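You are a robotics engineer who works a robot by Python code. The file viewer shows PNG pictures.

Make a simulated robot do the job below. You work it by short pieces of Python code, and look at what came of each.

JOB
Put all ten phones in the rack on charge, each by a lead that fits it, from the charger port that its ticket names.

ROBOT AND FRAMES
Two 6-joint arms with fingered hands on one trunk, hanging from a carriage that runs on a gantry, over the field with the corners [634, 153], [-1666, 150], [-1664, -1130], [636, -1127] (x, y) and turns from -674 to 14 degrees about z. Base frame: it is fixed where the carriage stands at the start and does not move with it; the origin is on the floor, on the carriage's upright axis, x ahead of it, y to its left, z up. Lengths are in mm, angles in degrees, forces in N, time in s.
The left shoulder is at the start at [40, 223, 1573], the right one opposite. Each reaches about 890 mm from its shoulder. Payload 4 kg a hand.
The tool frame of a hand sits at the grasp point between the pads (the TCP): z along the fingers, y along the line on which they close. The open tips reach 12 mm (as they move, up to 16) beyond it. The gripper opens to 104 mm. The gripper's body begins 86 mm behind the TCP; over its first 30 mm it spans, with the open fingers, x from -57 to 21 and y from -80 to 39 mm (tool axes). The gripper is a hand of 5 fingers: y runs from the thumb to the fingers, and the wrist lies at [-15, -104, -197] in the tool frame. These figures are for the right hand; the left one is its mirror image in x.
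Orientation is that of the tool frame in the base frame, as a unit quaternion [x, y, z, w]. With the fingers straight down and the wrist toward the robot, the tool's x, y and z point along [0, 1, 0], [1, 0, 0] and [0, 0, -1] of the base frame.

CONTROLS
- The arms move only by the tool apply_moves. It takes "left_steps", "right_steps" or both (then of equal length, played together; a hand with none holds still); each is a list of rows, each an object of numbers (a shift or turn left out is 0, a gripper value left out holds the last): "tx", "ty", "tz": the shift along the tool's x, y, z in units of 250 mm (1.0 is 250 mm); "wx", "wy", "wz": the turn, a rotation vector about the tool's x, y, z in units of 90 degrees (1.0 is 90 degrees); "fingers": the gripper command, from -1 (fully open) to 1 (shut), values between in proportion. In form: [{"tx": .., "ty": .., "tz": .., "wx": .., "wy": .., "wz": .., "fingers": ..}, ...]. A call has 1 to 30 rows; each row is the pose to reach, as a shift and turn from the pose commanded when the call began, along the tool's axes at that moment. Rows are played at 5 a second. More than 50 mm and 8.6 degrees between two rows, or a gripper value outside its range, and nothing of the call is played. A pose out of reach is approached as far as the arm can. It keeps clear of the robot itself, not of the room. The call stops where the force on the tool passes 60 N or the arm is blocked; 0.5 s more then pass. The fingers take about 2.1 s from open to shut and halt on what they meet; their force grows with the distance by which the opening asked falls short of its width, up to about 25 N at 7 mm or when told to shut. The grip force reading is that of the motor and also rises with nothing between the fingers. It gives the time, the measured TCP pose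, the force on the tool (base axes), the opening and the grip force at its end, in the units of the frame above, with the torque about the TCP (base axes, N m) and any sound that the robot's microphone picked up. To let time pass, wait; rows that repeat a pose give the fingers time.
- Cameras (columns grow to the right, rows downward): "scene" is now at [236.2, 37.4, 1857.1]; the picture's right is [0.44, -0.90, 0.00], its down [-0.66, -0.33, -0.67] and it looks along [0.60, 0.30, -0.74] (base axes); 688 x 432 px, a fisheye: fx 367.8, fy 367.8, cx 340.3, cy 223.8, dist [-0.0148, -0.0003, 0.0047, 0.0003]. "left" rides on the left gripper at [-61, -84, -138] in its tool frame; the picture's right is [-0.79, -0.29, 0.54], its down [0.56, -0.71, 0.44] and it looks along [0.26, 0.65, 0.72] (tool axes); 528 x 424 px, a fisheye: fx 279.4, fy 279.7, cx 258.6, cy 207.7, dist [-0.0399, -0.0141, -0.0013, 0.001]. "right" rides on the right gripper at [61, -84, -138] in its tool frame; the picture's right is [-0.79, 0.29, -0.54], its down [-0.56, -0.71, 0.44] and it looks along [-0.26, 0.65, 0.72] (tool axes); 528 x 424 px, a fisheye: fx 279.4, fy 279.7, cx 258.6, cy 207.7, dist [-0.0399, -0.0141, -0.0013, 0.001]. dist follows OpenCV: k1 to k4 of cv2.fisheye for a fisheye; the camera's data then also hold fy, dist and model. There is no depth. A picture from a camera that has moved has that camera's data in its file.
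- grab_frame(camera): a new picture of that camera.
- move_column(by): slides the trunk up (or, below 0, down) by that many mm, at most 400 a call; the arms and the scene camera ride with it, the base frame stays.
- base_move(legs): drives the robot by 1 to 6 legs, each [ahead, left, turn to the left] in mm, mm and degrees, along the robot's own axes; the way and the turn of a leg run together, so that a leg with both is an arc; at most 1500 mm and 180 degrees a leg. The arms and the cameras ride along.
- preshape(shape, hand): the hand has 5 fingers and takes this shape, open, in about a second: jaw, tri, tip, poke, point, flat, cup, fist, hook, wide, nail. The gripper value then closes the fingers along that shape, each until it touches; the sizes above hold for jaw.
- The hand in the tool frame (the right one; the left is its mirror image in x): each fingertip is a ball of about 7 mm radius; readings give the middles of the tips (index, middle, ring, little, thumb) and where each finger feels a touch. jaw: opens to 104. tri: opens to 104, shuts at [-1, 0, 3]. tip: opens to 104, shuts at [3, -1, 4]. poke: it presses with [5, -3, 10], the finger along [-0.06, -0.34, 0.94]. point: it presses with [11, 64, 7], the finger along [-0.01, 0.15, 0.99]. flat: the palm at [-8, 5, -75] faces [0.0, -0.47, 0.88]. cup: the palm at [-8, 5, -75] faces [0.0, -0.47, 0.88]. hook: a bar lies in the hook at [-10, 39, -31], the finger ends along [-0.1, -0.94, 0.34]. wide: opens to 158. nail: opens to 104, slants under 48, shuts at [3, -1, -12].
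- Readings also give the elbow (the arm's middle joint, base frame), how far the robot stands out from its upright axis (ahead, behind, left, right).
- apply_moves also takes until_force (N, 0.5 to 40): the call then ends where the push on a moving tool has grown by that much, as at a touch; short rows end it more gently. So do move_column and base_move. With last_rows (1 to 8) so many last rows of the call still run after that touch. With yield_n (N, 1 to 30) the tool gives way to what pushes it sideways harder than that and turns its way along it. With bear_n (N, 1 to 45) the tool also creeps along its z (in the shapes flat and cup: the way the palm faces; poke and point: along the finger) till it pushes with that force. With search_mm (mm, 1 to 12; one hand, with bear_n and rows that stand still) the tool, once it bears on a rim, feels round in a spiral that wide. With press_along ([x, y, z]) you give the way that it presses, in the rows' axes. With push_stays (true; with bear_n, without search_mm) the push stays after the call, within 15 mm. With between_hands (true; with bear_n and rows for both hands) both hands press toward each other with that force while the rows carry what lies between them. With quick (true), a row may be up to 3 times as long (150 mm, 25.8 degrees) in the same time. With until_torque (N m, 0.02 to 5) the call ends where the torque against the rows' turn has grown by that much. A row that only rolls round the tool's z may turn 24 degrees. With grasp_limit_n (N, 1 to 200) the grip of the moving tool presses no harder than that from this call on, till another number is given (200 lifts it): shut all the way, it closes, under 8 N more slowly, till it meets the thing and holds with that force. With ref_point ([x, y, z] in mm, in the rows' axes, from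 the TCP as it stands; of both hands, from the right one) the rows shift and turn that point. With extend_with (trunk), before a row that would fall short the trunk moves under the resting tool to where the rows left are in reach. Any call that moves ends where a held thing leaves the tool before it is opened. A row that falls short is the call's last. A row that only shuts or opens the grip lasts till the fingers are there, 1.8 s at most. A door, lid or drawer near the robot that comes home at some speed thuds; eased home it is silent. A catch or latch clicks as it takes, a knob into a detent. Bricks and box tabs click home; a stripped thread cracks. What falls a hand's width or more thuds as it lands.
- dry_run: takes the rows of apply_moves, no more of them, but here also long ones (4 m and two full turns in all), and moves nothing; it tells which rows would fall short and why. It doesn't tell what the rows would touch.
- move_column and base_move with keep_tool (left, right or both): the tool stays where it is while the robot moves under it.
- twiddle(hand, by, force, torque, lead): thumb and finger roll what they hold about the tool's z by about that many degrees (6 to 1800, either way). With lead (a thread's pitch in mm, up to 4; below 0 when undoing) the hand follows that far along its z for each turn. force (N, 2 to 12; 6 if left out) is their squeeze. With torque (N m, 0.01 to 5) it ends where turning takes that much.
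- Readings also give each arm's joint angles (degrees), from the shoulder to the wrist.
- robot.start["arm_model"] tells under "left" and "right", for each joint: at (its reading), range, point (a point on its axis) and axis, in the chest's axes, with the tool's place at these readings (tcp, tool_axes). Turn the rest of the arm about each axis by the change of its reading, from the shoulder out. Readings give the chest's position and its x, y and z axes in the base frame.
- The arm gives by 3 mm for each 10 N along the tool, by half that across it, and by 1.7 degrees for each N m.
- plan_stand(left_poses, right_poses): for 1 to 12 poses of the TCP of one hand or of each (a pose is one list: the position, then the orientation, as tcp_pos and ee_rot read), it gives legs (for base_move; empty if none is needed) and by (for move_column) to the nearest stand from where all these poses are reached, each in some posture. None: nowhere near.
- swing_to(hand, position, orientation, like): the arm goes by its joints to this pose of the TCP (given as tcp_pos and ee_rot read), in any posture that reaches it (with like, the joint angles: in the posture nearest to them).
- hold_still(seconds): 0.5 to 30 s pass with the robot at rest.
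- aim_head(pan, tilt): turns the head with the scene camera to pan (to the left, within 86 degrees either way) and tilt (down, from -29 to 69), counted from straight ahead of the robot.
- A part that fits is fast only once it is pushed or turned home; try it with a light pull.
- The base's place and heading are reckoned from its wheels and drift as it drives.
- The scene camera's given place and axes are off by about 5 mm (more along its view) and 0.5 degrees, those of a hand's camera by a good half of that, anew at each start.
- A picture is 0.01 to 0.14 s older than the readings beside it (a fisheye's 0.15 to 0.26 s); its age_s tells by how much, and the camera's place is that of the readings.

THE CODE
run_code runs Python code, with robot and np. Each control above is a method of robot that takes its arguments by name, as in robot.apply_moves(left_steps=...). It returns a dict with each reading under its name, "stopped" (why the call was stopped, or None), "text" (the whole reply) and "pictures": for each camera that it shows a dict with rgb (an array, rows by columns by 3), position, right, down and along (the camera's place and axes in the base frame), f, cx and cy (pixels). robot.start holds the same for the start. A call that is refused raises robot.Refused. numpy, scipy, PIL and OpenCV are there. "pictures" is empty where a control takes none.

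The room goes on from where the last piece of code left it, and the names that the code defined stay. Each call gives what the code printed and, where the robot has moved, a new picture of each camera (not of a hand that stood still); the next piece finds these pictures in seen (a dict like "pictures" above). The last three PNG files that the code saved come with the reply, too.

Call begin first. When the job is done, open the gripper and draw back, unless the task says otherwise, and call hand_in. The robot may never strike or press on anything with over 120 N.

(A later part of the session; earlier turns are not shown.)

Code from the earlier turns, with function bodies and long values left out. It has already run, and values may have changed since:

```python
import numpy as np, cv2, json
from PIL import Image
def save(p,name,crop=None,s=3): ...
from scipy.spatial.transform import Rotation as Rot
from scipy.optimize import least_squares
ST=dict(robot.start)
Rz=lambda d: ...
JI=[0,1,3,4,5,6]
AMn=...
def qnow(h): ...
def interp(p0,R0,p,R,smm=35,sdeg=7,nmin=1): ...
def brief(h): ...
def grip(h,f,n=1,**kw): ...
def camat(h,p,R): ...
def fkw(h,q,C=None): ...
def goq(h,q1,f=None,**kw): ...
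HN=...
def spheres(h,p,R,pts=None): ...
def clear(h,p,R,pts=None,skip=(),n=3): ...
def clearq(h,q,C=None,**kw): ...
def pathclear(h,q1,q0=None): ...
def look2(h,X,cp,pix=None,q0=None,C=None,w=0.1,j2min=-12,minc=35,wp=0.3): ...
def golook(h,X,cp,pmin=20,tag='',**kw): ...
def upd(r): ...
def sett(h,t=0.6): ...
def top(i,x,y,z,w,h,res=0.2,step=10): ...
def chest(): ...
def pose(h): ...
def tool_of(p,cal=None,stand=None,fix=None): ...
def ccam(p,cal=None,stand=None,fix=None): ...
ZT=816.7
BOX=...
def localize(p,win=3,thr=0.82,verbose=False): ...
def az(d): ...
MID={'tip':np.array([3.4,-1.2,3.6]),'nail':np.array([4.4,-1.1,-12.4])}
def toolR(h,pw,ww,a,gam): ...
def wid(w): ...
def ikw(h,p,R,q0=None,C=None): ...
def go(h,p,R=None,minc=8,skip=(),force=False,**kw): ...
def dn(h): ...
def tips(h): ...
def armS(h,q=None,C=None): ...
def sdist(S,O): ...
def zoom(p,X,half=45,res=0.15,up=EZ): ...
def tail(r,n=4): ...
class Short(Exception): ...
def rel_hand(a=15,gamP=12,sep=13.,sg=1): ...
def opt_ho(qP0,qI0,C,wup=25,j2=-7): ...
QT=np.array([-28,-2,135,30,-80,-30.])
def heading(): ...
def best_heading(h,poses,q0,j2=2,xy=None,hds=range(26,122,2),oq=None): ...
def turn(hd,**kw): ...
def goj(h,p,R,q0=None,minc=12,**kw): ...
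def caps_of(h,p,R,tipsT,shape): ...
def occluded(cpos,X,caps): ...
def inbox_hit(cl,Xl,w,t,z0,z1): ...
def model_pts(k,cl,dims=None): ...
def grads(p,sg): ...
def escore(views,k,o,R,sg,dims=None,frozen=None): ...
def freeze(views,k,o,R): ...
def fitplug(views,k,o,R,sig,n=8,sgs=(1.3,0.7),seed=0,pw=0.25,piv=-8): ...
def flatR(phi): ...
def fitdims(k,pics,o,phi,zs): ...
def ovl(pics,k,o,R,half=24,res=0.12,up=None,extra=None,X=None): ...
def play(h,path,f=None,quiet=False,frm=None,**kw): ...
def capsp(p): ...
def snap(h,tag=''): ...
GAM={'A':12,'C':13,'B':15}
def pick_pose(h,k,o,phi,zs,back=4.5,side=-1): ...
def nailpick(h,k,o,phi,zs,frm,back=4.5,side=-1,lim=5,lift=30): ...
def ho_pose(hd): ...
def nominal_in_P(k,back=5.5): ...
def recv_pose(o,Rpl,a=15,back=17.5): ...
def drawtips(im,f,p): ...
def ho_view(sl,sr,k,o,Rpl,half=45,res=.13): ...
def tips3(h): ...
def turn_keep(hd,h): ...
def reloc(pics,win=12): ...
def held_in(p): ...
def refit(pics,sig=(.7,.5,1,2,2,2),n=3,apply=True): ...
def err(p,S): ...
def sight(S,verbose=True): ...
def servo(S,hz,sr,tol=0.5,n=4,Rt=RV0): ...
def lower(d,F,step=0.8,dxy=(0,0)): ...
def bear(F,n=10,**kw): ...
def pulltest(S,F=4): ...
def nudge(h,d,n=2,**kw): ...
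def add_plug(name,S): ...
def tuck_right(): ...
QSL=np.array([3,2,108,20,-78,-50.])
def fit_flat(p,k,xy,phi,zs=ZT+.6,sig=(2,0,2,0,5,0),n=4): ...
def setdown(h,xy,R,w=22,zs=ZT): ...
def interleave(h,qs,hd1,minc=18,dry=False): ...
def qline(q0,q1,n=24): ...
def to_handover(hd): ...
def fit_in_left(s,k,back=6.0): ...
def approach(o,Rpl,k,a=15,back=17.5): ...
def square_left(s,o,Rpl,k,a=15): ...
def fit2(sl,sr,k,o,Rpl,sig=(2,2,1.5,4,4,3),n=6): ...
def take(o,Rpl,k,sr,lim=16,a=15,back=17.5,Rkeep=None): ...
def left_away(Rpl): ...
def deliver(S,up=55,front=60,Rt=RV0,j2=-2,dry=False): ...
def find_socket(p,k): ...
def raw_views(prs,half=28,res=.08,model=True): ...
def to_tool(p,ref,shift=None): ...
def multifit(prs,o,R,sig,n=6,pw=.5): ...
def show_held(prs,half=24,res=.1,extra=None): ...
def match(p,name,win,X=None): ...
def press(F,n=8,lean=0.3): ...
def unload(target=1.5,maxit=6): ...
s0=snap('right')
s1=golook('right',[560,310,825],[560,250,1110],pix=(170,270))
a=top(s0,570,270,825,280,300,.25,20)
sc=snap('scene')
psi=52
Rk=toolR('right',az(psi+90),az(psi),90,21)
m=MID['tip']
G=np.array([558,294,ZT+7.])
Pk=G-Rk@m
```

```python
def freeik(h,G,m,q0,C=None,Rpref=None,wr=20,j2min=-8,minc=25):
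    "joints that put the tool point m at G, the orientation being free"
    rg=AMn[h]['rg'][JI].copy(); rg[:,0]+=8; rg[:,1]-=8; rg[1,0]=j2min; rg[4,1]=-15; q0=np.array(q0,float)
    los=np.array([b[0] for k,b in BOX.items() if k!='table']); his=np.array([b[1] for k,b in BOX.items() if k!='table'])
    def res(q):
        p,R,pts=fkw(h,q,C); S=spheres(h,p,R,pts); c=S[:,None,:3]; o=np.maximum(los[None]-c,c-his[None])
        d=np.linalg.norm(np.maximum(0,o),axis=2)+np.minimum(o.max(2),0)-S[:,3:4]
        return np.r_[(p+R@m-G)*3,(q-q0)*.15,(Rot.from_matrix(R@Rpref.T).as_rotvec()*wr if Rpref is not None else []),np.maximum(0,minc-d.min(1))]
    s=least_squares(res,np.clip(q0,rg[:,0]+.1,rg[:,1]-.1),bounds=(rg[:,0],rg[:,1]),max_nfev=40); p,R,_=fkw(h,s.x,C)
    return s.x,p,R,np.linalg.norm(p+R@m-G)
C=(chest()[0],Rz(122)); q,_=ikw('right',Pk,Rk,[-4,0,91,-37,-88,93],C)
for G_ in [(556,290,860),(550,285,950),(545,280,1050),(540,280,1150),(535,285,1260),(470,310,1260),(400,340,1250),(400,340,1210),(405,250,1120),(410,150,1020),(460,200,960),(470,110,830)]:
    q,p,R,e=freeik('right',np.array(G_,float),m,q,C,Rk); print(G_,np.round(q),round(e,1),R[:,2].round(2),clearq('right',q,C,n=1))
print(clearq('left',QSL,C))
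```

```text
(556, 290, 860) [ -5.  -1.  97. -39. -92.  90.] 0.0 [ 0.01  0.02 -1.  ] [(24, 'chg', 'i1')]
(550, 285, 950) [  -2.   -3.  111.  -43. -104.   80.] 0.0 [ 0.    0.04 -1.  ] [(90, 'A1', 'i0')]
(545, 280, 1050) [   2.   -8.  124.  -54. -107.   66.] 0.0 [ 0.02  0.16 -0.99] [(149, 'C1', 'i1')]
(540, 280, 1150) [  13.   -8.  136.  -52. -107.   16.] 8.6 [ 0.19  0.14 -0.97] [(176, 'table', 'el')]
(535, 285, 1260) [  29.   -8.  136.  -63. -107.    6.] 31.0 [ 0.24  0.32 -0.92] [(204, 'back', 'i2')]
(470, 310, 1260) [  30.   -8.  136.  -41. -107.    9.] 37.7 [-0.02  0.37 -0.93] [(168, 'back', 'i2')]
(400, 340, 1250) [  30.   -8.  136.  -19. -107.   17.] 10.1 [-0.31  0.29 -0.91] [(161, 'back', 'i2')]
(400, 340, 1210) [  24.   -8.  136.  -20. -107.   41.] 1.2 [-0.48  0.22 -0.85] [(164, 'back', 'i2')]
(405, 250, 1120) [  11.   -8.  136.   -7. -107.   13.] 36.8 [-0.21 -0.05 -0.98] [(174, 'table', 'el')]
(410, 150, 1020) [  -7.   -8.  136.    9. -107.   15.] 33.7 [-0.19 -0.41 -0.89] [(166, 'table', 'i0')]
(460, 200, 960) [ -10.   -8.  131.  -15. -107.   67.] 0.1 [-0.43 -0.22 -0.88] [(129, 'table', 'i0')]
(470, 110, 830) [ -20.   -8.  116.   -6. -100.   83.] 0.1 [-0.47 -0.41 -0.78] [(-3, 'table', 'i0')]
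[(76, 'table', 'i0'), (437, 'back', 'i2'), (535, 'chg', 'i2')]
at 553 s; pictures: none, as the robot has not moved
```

```python
print({k:v for k,v in ST.items() if 'joint' not in k and 'left' not in k and 'right' not in k and k!='text'})
print(ccam(sc)['position'], robot.start.get('chest_pos'))
go('right',[640,270,975],pose('right')[1]); turn(121)
Pk=G-Rk@m; goj('right',Pk+[0,0,60],Rk,[-4,0,91,-37,-88,93]); sett('right',.5); s=snap('right'); reloc([s]); print(brief('right'))
Image.fromarray(np.array(top(s,560,290,ZT+4,200,160,.2,10))).save('a.png')
```

```text
{'stopped': None, 'time_s': 552.5, 'robot x, y, heading': [430.2, -221.8, 107.7], 'stands out': [537.0, 94.0, 336.0, 414.0], 'chest position': [432.1, -219.0, 1383.0], 'chest axes': [[-0.3082, 0.9513, 0.0], [-0.9513, -0.3082, 0.0], [0.0, 0.0, 1.0]], 'head pan, tilt': [-5.0, 60.0], 'pictures': {'scene': {'position': array([ 236.2,   37.4, 1857.1]), 'right': array([ 0.44, -0.9 ,  0.  ]), 'down': array([-0.66, -0.33, -0.67]), 'along': array([ 0.6 ,  0.3 , -0.74]), 'f': 367.8, 'cx': 340.3, 'cy': 223.8, 'fy': 367.8, 'dist': array([-0.01, -0.  ,  0.  ,  0.  ]), 'model': 'fisheye', 'age_s': 0.18, 'rgb': array([[[134, 126, 113],
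        [134, 128, 114],
        [134, 127, 115],
        ...,
        [  0,   0,   0],
        [  0,   1,   0],
        [  1,   1,   0]],

       [[133, 127, 113],
        [132, 125, 112],
        [133, 127, 115],
        ...,
        [  0,   0,   0],
        [  1,   1,   0],
        [  2,   2,   1]],

       [[133, 127, 114],
        [133, 127, 114],
        [133, 127, 115],
        ...,
        [  0,   0,   0],
        [  0,   0,   0],
        [  1,   1,   0]],

       ...,

       [[ 86,  81,  73],
        [ 86,  81,  72],
        [ 85,  80,  72],
        ...,
        [111, 106,  97],
        [ 64,  61,  55],
        [ 64,  61,  58]],

       [[ 85,  81,  73],
        [ 87,  83,  74],
        [ 85,  81,  73],
        ...,
        [109, 105,  96],
        [ 66,  63,  58],
        [ 65,  63,  59]],

       [[ 86,  83,  74],
        [ 86,  82,  74],
        [ 85,  81,  74],
        ...,
        [100,  96,  87],
        [ 67,  64,  59],
        [ 65,  64,  61]]], shape=(432, 688, 3), dtype=uint8)}, 'right': {'position': array([ 527.6,  -54.7, 1117.1]), 'right': array([ 0.29, -0.79,  0.54]), 'down': array([-0.71, -0.56, -0.43]), 'along': array([ 0.65, -0.26, -0.72]), 'f': 279.4, 'cx': 258.6, 'cy': 207.7, 'fy': 279.7, 'dist': array([-0.04, -0.01, -0.  ,  0.  ]), 'model': 'fisheye', 'age_s': 0.236, 'rgb': array([[[1, 0, 0],
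        [1, 0, 0],
        [1, 1, 0],
        ...,
        [1, 0, 1],
        [1, 0, 1],
        [1, 1, 1]],

       [[1, 0, 1],
        [1, 1, 1],
        [1, 1, 0],
        ...,
        [0, 0, 0],
        [0, 0, 0],
        [0, 0, 0]],

       [[0, 0, 0],
        [0, 0, 0],
        [0, 0, 0],
        ...,
        [0, 0, 0],
        [0, 0, 0],
        [0, 0, 0]],

       ...,

       [[0, 1, 1],
        [0, 0, 0],
        [0, 0, 0],
        ...,
        [0, 0, 1],
        [1, 0, 1],
        [0, 0, 0]],

       [[0, 0, 1],
        [0, 0, 1],
        [0, 0, 0],
        ...,
        [1, 1, 1],
        [0, 0, 0],
        [1, 0, 1]],

       [[0, 0, 1],
        [0, 0, 0],
        [0, 0, 0],
        ...,
        [1, 1, 0],
        [0, 0, 0],
        [1, 0, 0]]], shape=(424, 528, 3), dtype=uint8)}, 'left': {'position': array([ 430.9,  285.9, 1236.2]), 'right': array([-0.29, -0.79, -0.54]), 'down': array([-0.71,  0.56, -0.44]), 'along': array([ 0.65,  0.26, -0.72]), 'f': 279.4, 'cx': 258.6, 'cy': 207.7, 'fy': 279.7, 'dist': array([-0.04, -0.01, -0.  ,  0.  ]), 'model': 'fisheye', 'age_s': 0.183, 'rgb': array([[[2, 2, 1],
        [1, 1, 1],
        [0, 0, 0],
        ...,
        [0, 0, 0],
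        [0, 0, 0],
        [0, 0, 0]],

       [[0, 0, 0],
        [0, 0, 0],
        [0, 0, 0],
        ...,
        [0, 0, 1],
        [1, 1, 1],
        [0, 0, 1]],

       [[0, 0, 0],
        [0, 0, 0],
        [0, 0, 0],
        ...,
        [0, 0, 0],
        [0, 0, 0],
        [0, 0, 0]],

       ...,

       [[1, 0, 0],
        [0, 0, 0],
        [0, 0, 0],
        ...,
        [0, 0, 0],
        [0, 0, 0],
        [0, 0, 0]],

       [[0, 0, 0],
        [0, 0, 0],
        [0, 0, 0],
        ...,
        [0, 0, 0],
        [0, 0, 0],
        [0, 0, 0]],

       [[0, 0, 0],
        [0, 0, 0],
        [0, 0, 0],
        ...,
        [1, 1, 0],
        [1, 1, 1],
        [1, 0, 1]]], shape=(424, 528, 3), dtype=uint8)}}, 'arm_model': {'left': {'at': [5.71, 13.91, 0.0, 99.26, 12.82, -67.72, 2.4], 'range': [[-66.0, 170.0], [-23.0, 147.0], [0.0, 0.0], [2.0, 144.0], [-164.0, 164.0], [-115.0, 115.0], [-172.0, 172.0]], 'point': [[40.0, 152.4, 0.0], [40.0, 223.0, 0.0], [50.0, 247.8, -99.7], [103.4, 305.7, -329.3], [206.6, 309.1, -332.6], [411.7, 363.5, -277.8], [444.8, 363.5, -321.7]], 'axis': [[0.0, -1.0, 0.0], [0.995, 0.0, 0.0996], [0.0, 0.0, 0.0], [0.0239, -0.9707, -0.2392], [-0.9665, 0.0387, -0.2536], [-0.0333, -0.9991, -0.0253], [-0.6019, -0.0002, 0.7986]], 'slides': [False, False, False, False, False, False, False], 'tcp': [516.2, 348.5, -475.0], 'tool_axes': [[-0.0001, 1.0, 0.0001], [1.0, 0.0001, 0.0001], [0.0001, 0.0001, -1.0]]}, 'right': {'at': [26.29, -15.25, 0.0, 44.47, -25.92, -36.23, 18.51], 'range': [[-66.0, 170.0], [-23.0, 147.0], [0.0, 0.0], [2.0, 144.0], [-164.0, 164.0], [-115.0, 115.0], [-172.0, 172.0]], 'point': [[40.0, -152.3, 0.0], [40.0, -223.0, 0.0], [84.1, -195.8, -89.3], [214.2, -132.4, -284.2], [296.1, -108.3, -342.5], [508.0, -128.2, -395.0], [541.1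, -128.2, -438.9]], 'axis': [[0.0, -1.0, 0.0], [-0.8965, 0.0, -0.443], [0.0, 0.0, 0.0], [0.1165, -0.9648, -0.2359], [0.933, 0.1877, -0.3069], [0.2536, -0.9483, 0.1909], [0.6018, 0.0002, -0.7986]], 'slides': [False, False, False, False, False, False, False], 'tcp': [612.4, -113.2, -592.2], 'tool_axes': [[-0.0001, 1.0, 0.0002], [1.0, 0.0001, 0.0], [0.0, 0.0002, -1.0]]}}, 'cut short': 'leg 1', 'heard': 'snap'}
[ 366.88   -0.05 1650.4 ] None
short right 3.3 0.1
drive None [ 431.85 -219.85 1383.  ] 120.8
stand [-1.54 -1.33 -0.02] n [8] rms 0.37
right: p=[560.19 290.87 886.95] F=[-0.3, 0.7, 0.8] w=10.7 gf=0.2 q=[ -2.6  -0.5 100.4 -37.7 -95.3  85.1] stop=None
at 562 s; pictures: scene, right, left, a.png
```

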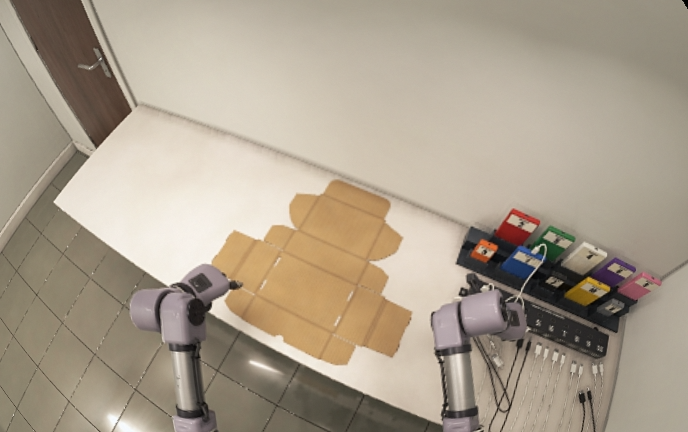

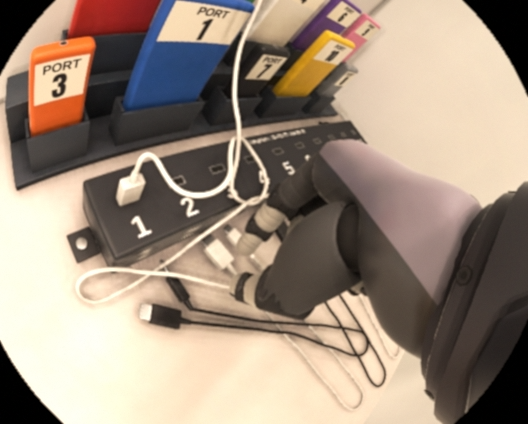

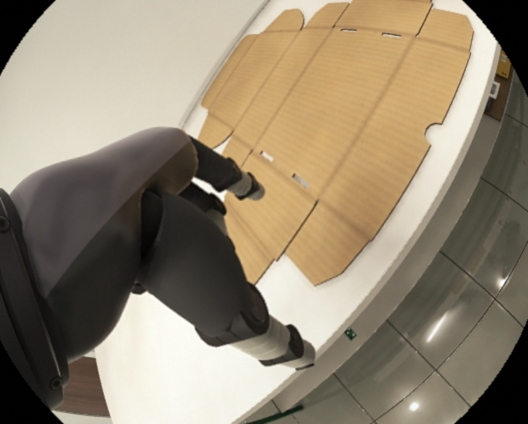

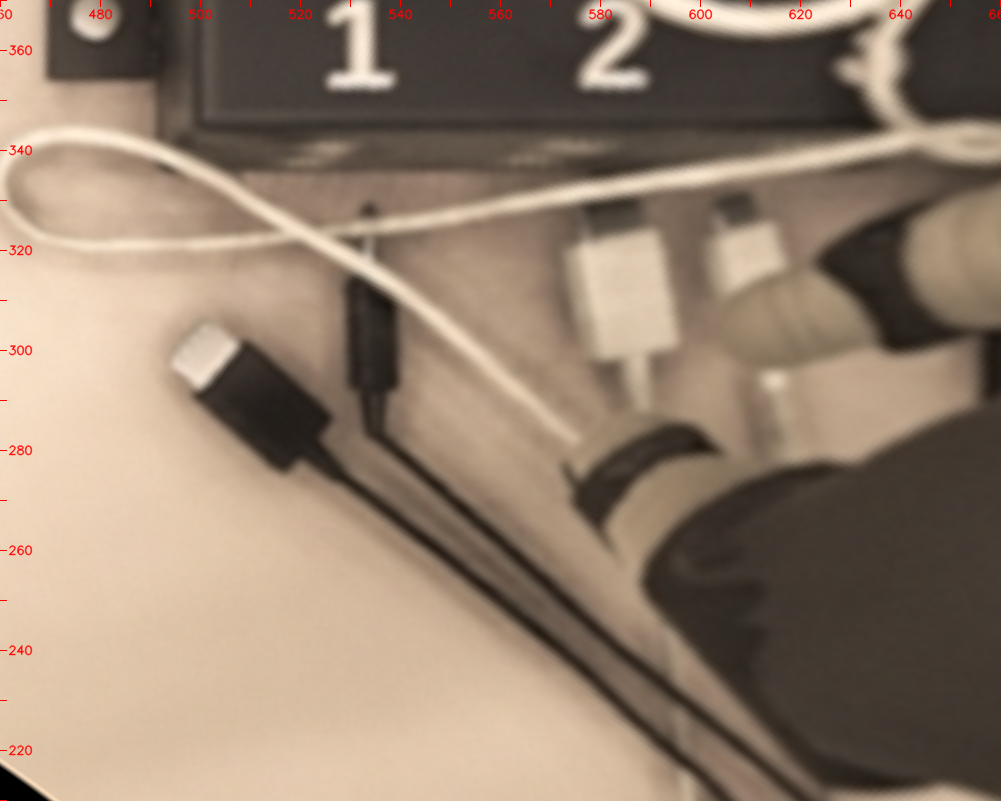

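```python
G=np.array([558,295.5,ZT+7.]); Pk=G-Rk@m
play('right',interp(*tool_of(s),Pk+[0,0,6],Rk,smm=12)+[(Pk+[0,0,6],Rk)],frm=tool_of(s))
lower(10,1.8,step=1.2)
r=upd(robot.apply_moves(right_steps=[dict(fingers=1.0)]*7,grasp_limit_n=5,bear_n=2,press_along=dn('right'))); print(brief('right'),tips('right'))
s1=snap('right')
p,R=pose('right'); play('right',[(p+[0,0,z],R) for z in(3,8,15,25,35)]); sett('right',.5); print(brief('right'),tips('right'))
s2=snap('right')
Image.fromarray(np.hstack([zoom(s1,G,50,.17)[0],zoom(s2,G+[0,0,30],50,.17)[0]])).save('a.png')
```

```text
lower [ 0.51 -1.42 -2.69] F [-0.1, -0.3, 0.8] ['stopped in row 7 (right hand): the force on the tool changed by as much as was asked; the '] {}
right: p=[561.95 294.06 830.64] F=[-0.4, -0.2, 2.3] w=0.0 gf=5.0 q=[ -2.7  -0.3  89.6 -37.6 -87.2  92. ] stop=None ([[5.7, 2.8, 3.9], [-1.3, -4.1, 2.8]], None)
right: p=[561.45 291.34 862.25] F=[-0.2, -0.1, 0.0] w=0.0 gf=5.4 q=[ -2.9  -0.4  96.2 -37.6 -92.2  88.1] stop=None ([[5.7, 2.8, 3.9], [-1.3, -4.1, 2.8]], None)
at 572 s; pictures: scene, right, a.png
```

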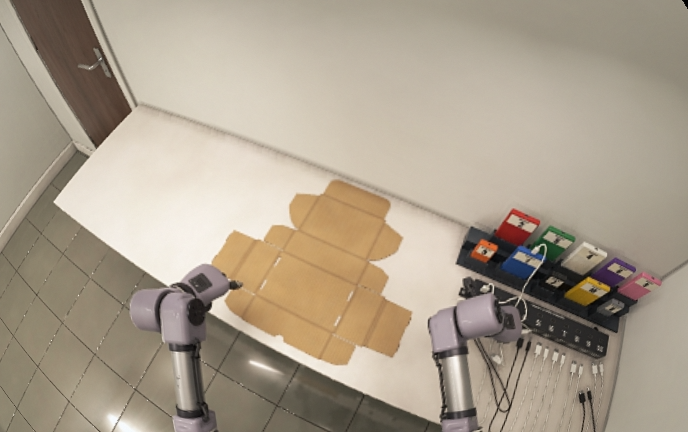

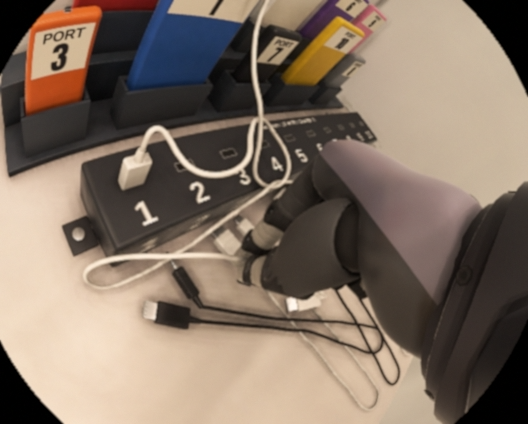

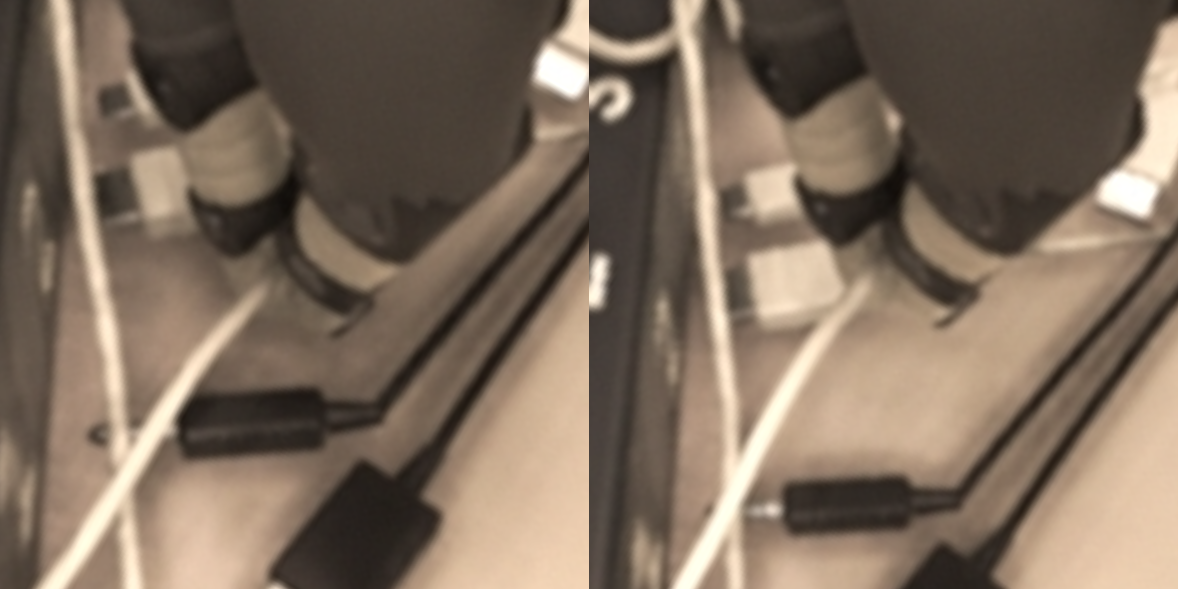

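```python
def freemove(h,Gs,m,Rpref,**kw):
    q=qnow(h); path=[]; p0,R0=pose(h)
    for G_ in Gs:
        q,p,R,e=freeik(h,np.array(G_,float),m,q,None,Rpref)
        if e>8: raise Exception(f'freemove {G_} {e} {q}')
        path+=interp(p0,R0,p,R,kw.get('smm',20),5); p0,R0=p,R
    return play(h,path)
freemove('right',[(558,290,920),(560,285,1000)],m,Rk); sett('right',.5); s1=snap('right'); sc1=snap('scene')
freemove('right',[(560,282,1065)],m,Rk); sett('right',.5); print(brief('right'))
save(s1,'a.png',s=2); save(sc1,'b.png',crop=(420,200,660,432),s=4)
```

```text
right: p=[ 564.51  280.09 1070.21] F=[0.8, 0.3, -0.5] w=0.0 gf=5.1 q=[   3.6   -6.1  125.7  -53.6 -107.3   62.2] stop=None
at 579 s; pictures: scene, right, a.png, b.png
```

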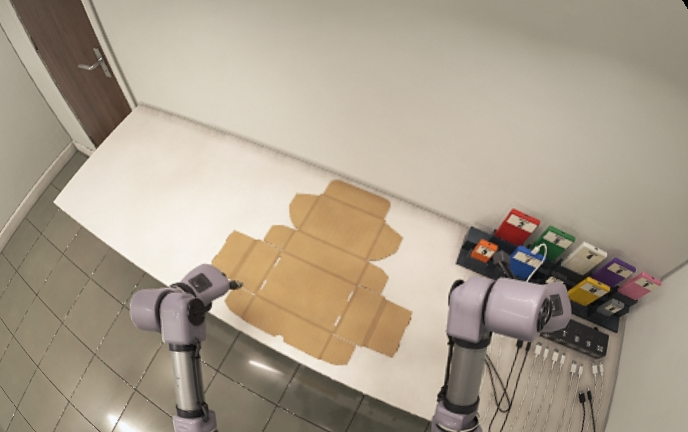

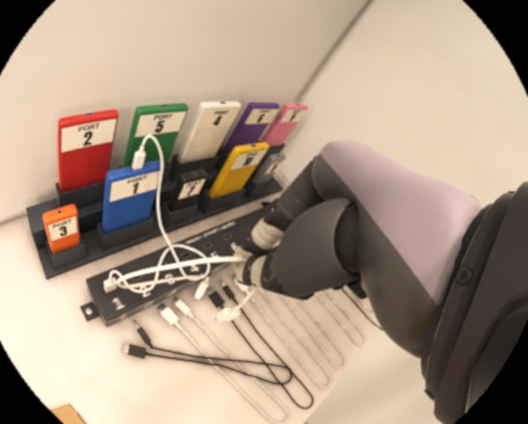

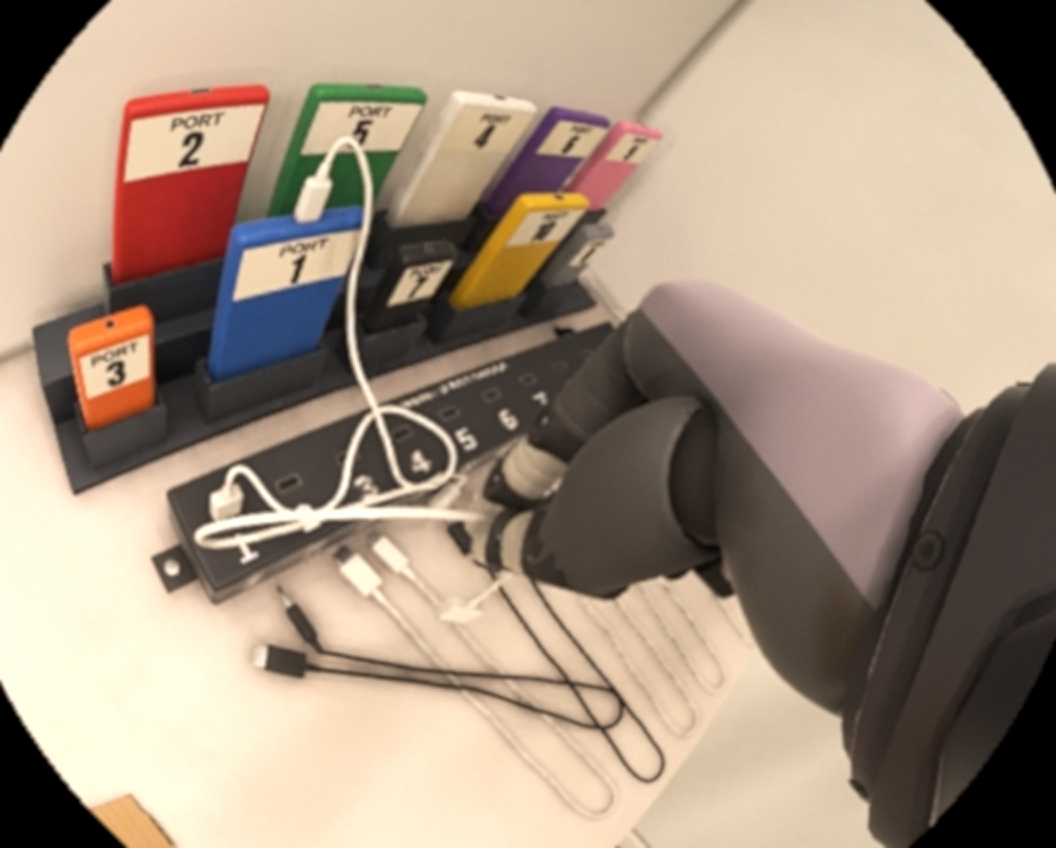

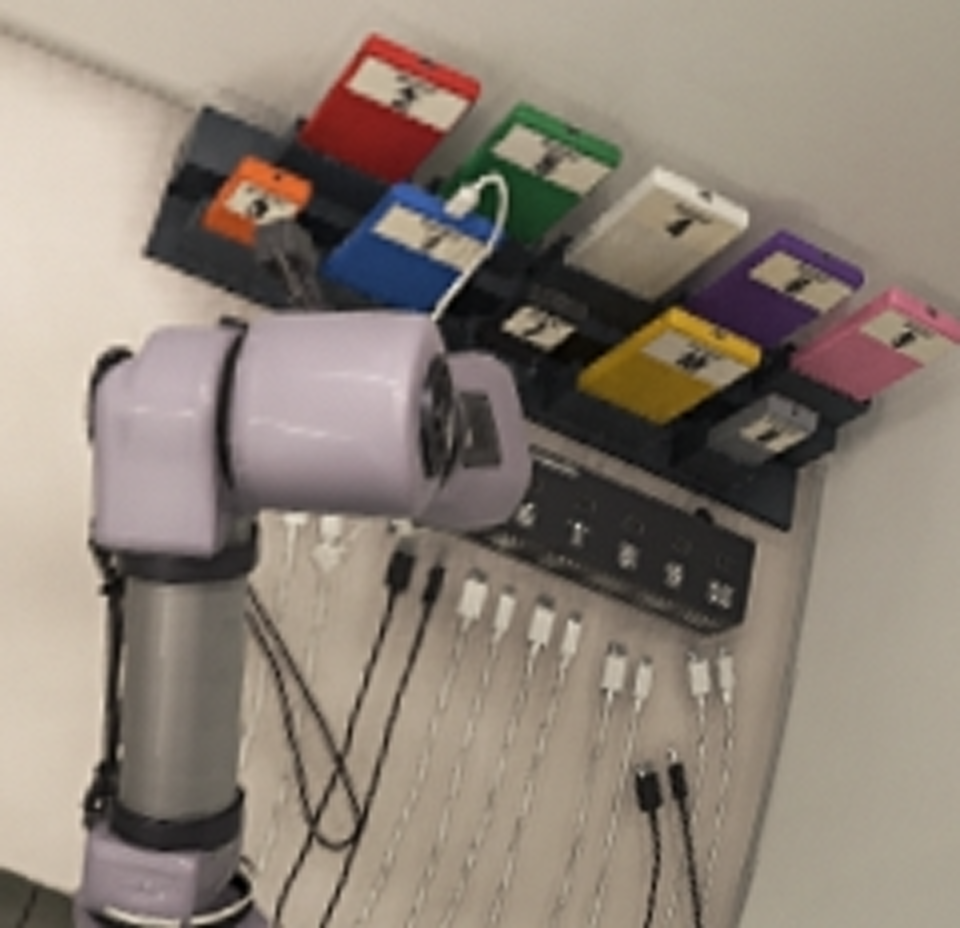

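```python
upd(robot.move_column(by=100)); sett('right',.5); s1=snap('right'); print(brief('right'),chest()[0])
upd(robot.move_column(by=90)); sett('right',.5); s2=snap('right'); print(brief('right'),chest()[0],tail(ST))
Image.fromarray(np.hstack([zoom(s1,[600,330,900],130,.4)[0],zoom(s2,[600,330,900],130,.4)[0]])).save('a.png')
```

```text
right: p=[ 565.21  278.28 1169.11] F=[0.2, -0.5, -0.3] w=0.0 gf=5.0 q=[   3.6   -6.1  125.8  -53.7 -107.3   62.2] stop=None [ 430.54 -221.63 1483.2 ]
right: p=[ 564.31  278.98 1258.51] F=[-1.0, 1.5, 0.4] w=0.0 gf=5.1 q=[   3.6   -6.2  125.8  -53.7 -107.3   62.2] stop=None [ 430.54 -221.83 1571.9 ] []
at 587 s; pictures: scene, right, left, a.png
```

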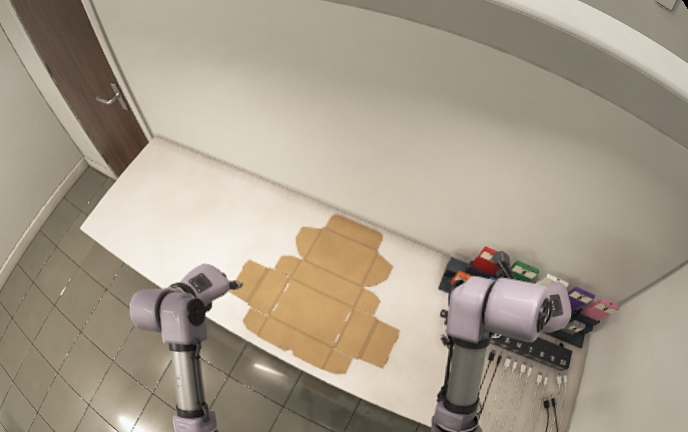

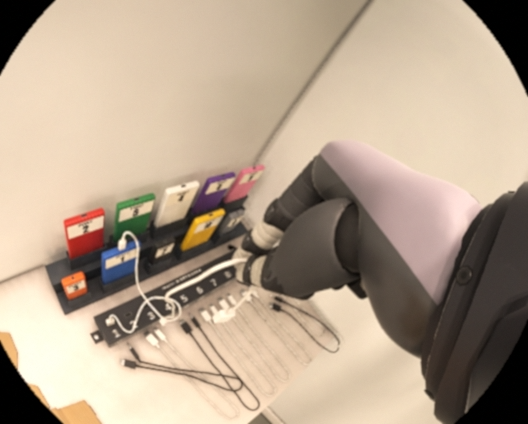

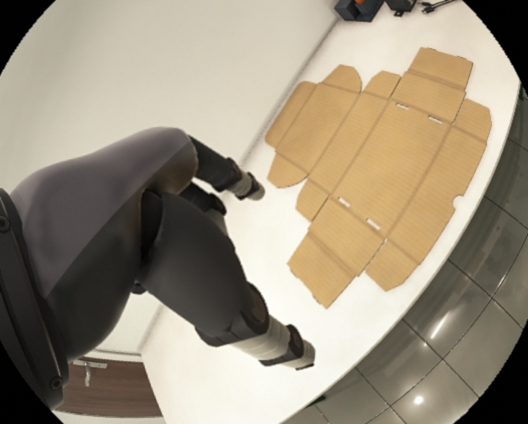

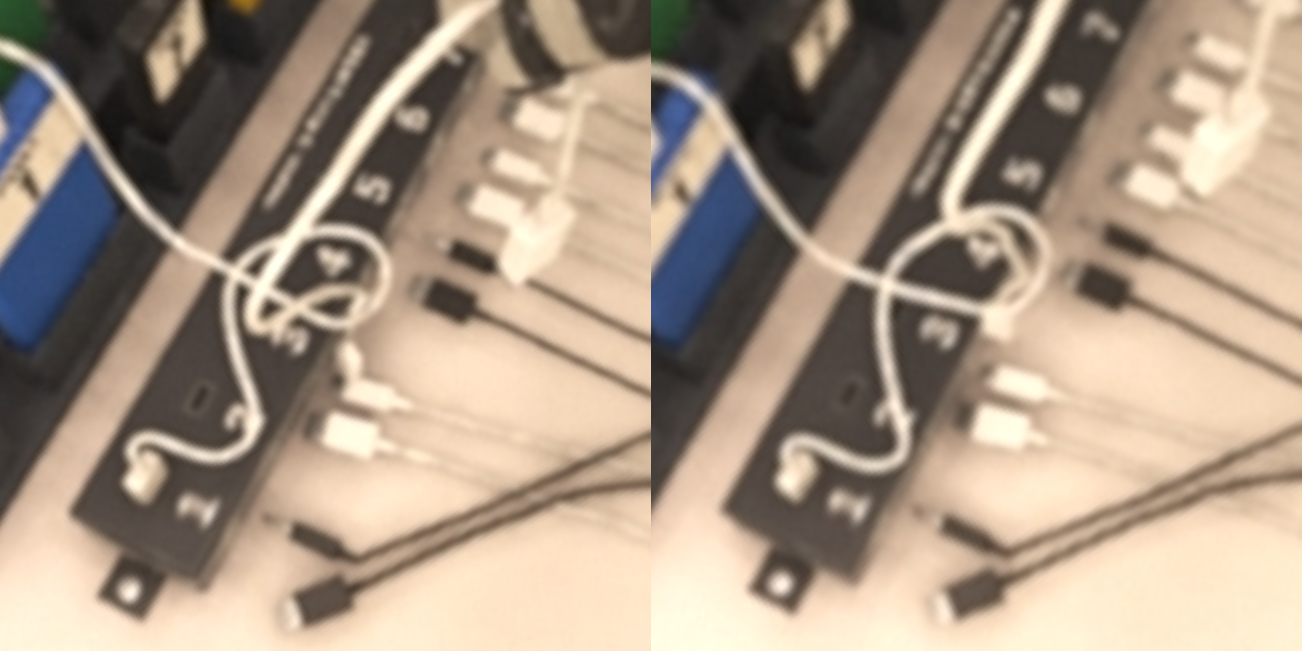

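```python
r=upd(robot.move_column(by=70)); print(tail(r),chest()[0]); sett('right',.6); s1=snap('right'); print(brief('right'))
Image.fromarray(zoom(s1,[600,330,900],130,.3)[0]).save('a.png')
```

```text
['right hand out of reach, approached as far as the arm can: row 1'] [ 430.74 -221.73 1628.3 ]
right: p=[ 565.01  280.87 1313.  ] F=[-0.4, -0.3, -0.7] w=0.0 gf=5.0 q=[   3.6   -6.2  125.8  -53.7 -107.3   62.2] stop=None
at 592 s; pictures: scene, right, left, a.png
```

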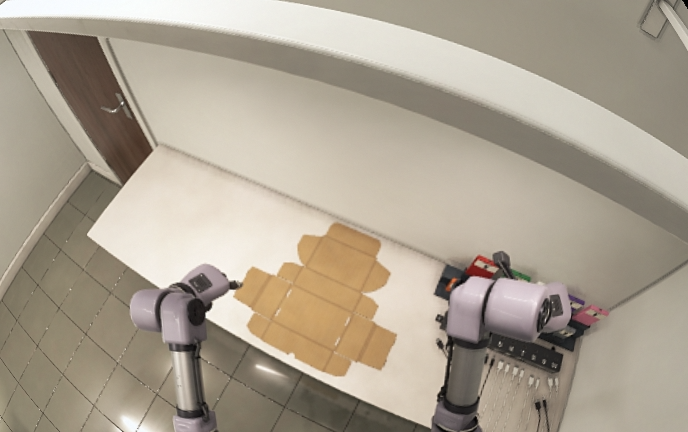

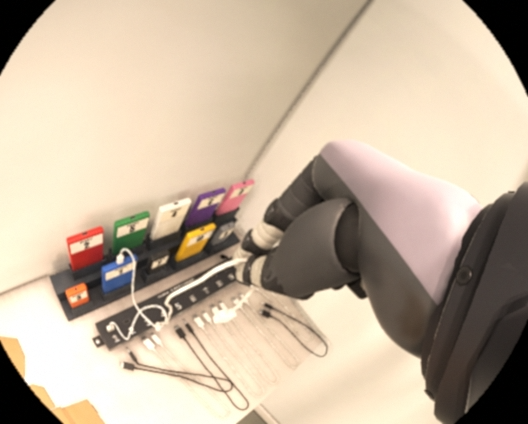

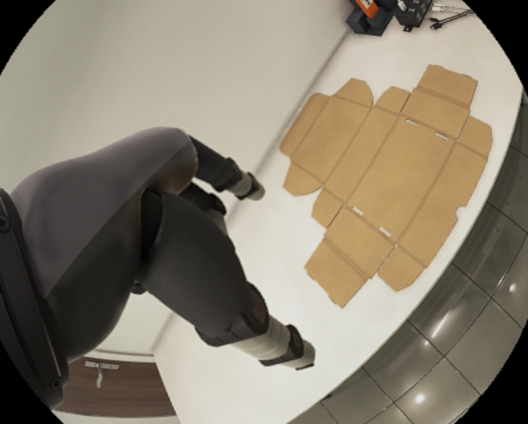

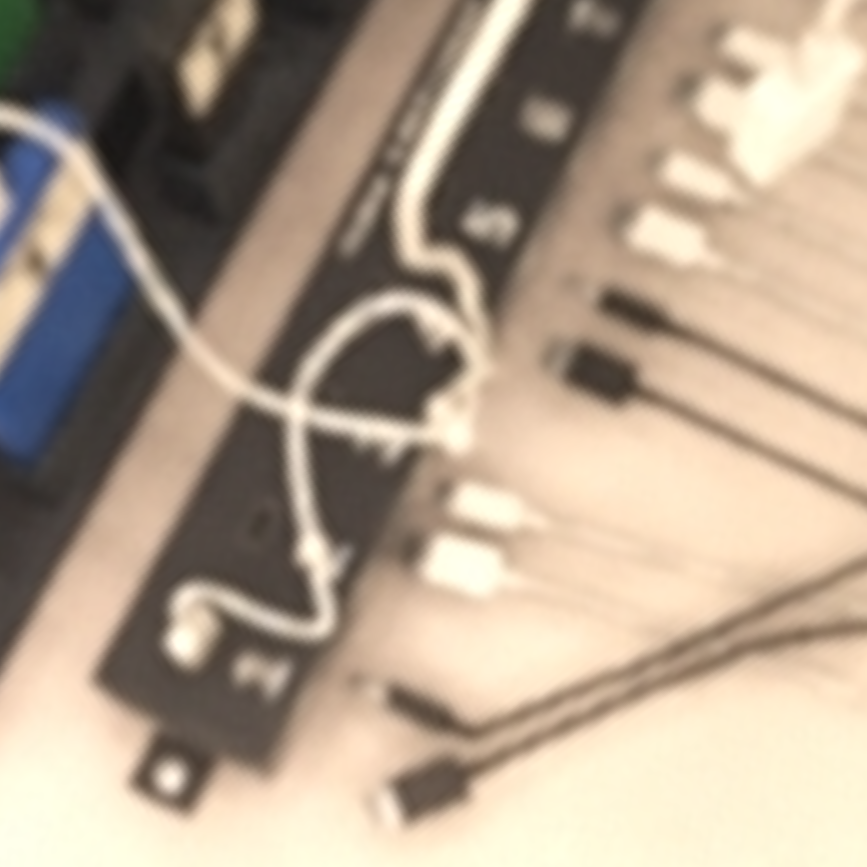

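```python
freemove('right',[(520,285,1313),(480,295,1313),(435,310,1313)],m,Rk,smm=12); sett('right',1.5); s1=snap('right'); sc1=snap('scene'); print(brief('right'))
Image.fromarray(zoom(s1,[520,330,900],170,.35)[0]).save('a.png')
```

```text
right: p=[ 439.15  305.42 1315.13] F=[0.1, -0.1, -1.1] w=0.0 gf=5.1 q=[  10.2   -8.5  127.5  -24.4 -107.6   65.1] stop=None
at 599 s; pictures: scene, right, a.png
```

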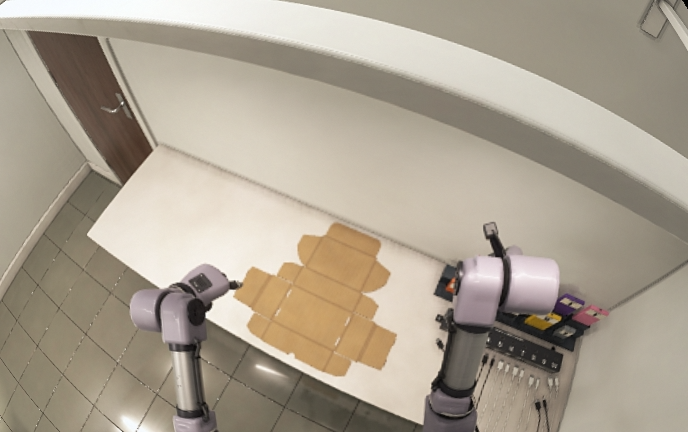

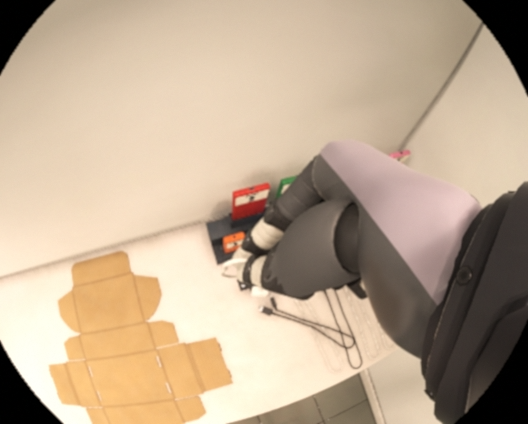

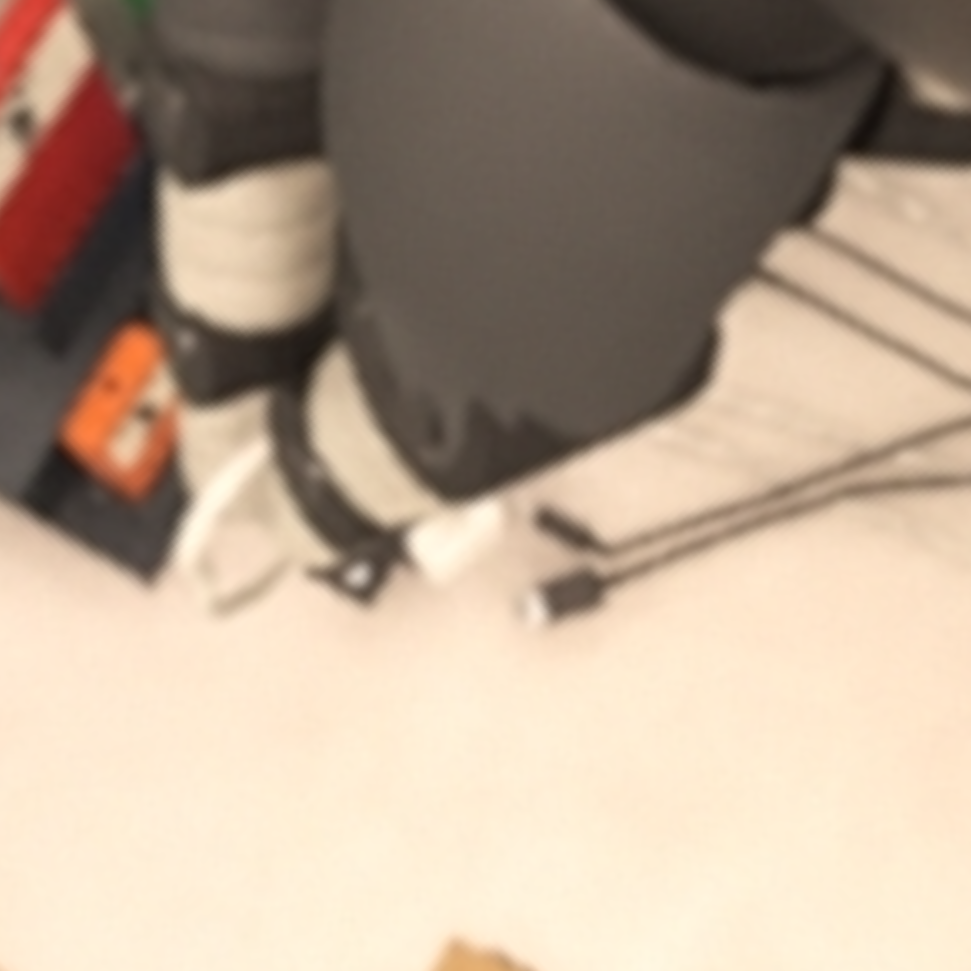

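```python
print(pose('left')[0], camat('left',*pose('left'))['position'])
q=look2('left',[470,320,980],[100,100,1250],pix=(400,190),minc=60,wp=1.0); print(pathclear('left',q), min(sdist(armS('left',qnow('left')+(q-qnow('left'))*t),armS('right')).min() for t in np.linspace(0,1,8)))
goq('left',q); sett('left',.5); sl=snap('left'); Image.fromarray(zoom(sl,[480,320,1030],280,.55)[0]).save('a.png')
```

```text
[ -21.09   74.3  1150.37] [  42.22  -29.59 1272.93]
look left q [ 20.  -7.  75.  49. -77. -43.] tcp [ 144.  211. 1126.] cam [ 100.  100. 1250.] pix [400. 190.] [(293, 'back', 'i2')]
(288, 'table', 't0') 226.9368808345048
at 604 s; pictures: scene, left, a.png
```

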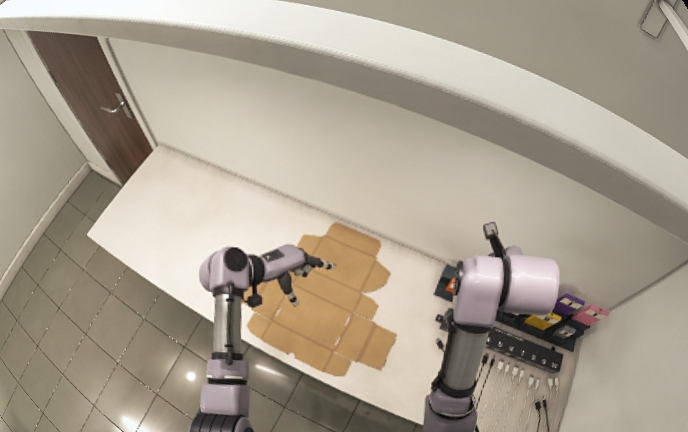

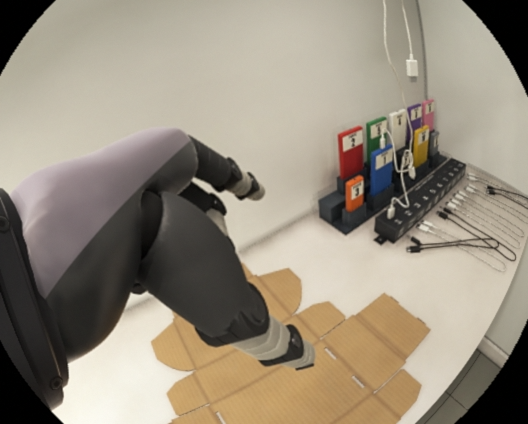

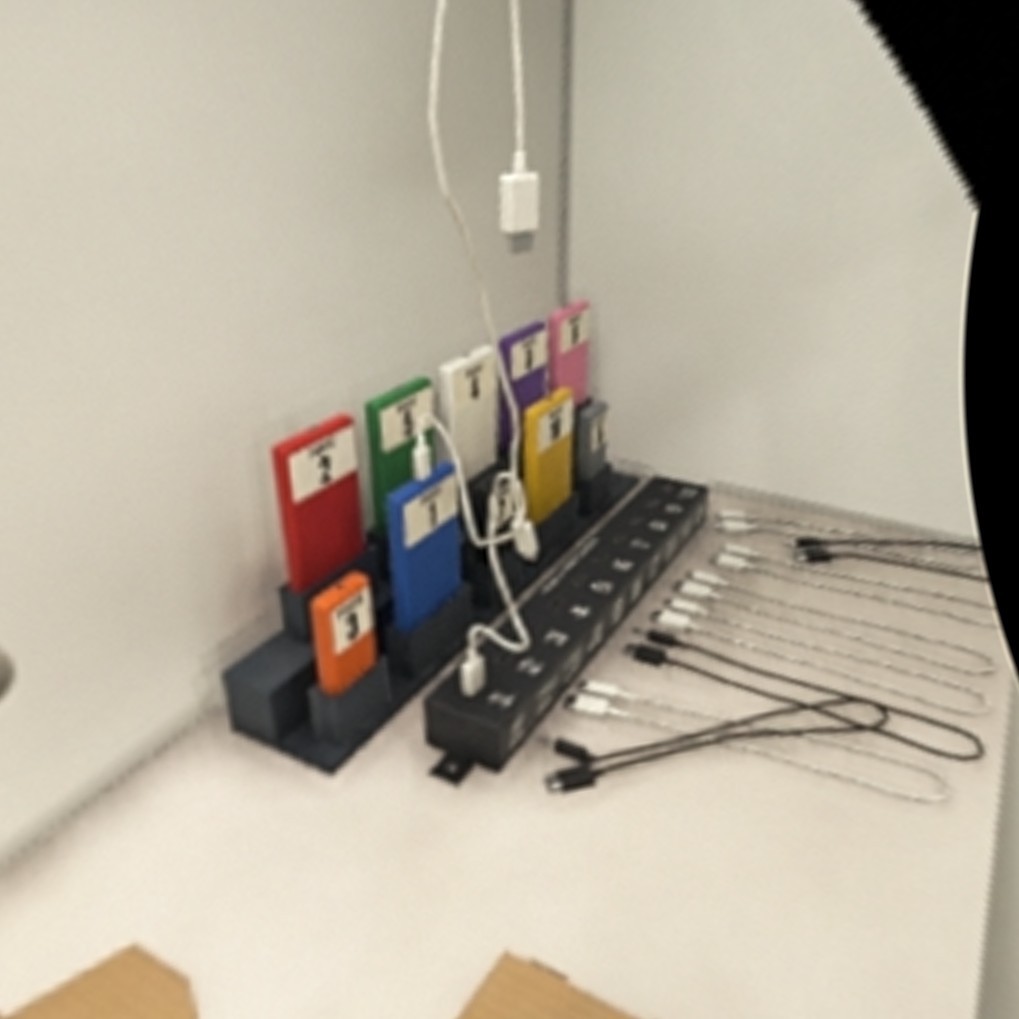

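```python
q=look2('left',[570,350,940],[330,230,1130],pix=(390,190),minc=60,wp=1.0); print(pathclear('left',q), min(sdist(armS('left',qnow('left')+(q-qnow('left'))*t),armS('right')).min() for t in np.linspace(0,1,8)))
p_,R_,pts_=fkw('left',q); S=spheres('left',p_,R_,pts_); print([(HN[i],np.round(S[i,:3])) for i in (0,4,15)])
```

```text
look left q [ 39. -12.   8.  94. -45. -98.] tcp [ 272.  264. 1022.] cam [ 237.  125. 1117.] pix [438. 218.] [(188, 'table', 't0')]
(188, 'table', 't0') 225.6575044804497
[('i0', array([ 281.,  274., 1028.])), ('t0', array([ 273.,  253., 1013.])), ('palm', array([ 196.,  219., 1087.]))]
at 604 s; pictures: none, as the robot has not moved
```

```python
q=look2('left',[570,350,940],[230,170,1170],pix=(390,190),minc=60,wp=1.0,j2min=-9)
if q[2]>18:
    goq('left',q); sett('left',.5)
sl2=snap('left'); Image.fromarray(np.hstack([zoom(sl,[570,360,950],80,.25)[0],zoom(sl2,[570,360,950],80,.25)[0]])).save('a.png')
```

```text
look left q [ 42.  -9.   8.  74. -54. -64.] tcp [ 236.  225. 1027.] cam [ 168.  128. 1153.] pix [399. 210.] [(193, 'table', 'l')]
at 606 s; pictures: a.png
```

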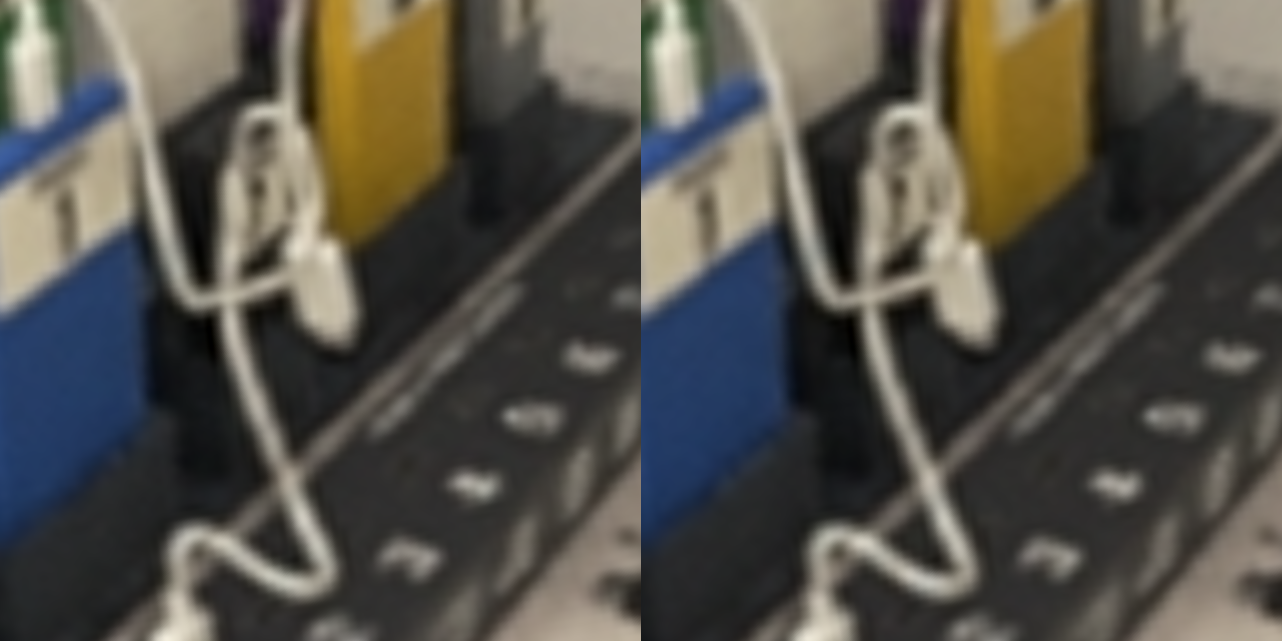

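```python
ims=[]
for G_ in [(420,305,1335),(395,305,1350),(370,310,1365)]:
    freemove('right',[G_],m,Rk,smm=10); r=sett('right',.8); print(brief('right')); s_=snap('left'); ims.append(zoom(s_,[520,350,990],130,.55)[0])
    if np.linalg.norm(r['right_contact_force'])>2.2: break
Image.fromarray(np.hstack(ims)).save('a.png')
```

```text
right: p=[ 425.92  303.72 1335.11] F=[0.0, -0.3, -0.4] w=0.0 gf=5.2 q=[  10.2   -7.5  131.6  -18.1 -107.3   66. ] stop=None
right: p=[ 400.48  306.17 1349.77] F=[0.5, -0.3, -0.6] w=0.0 gf=5.0 q=[  11.7   -7.8  132.6  -12.2 -107.2   68.1] stop=None
right: p=[ 372.83  308.73 1366.74] F=[-0.3, 0.0, 0.0] w=0.0 gf=5.1 q=[  14.3   -8.7  132.    -8.  -107.5   69.2] stop=None
at 615 s; pictures: scene, right, a.png
```

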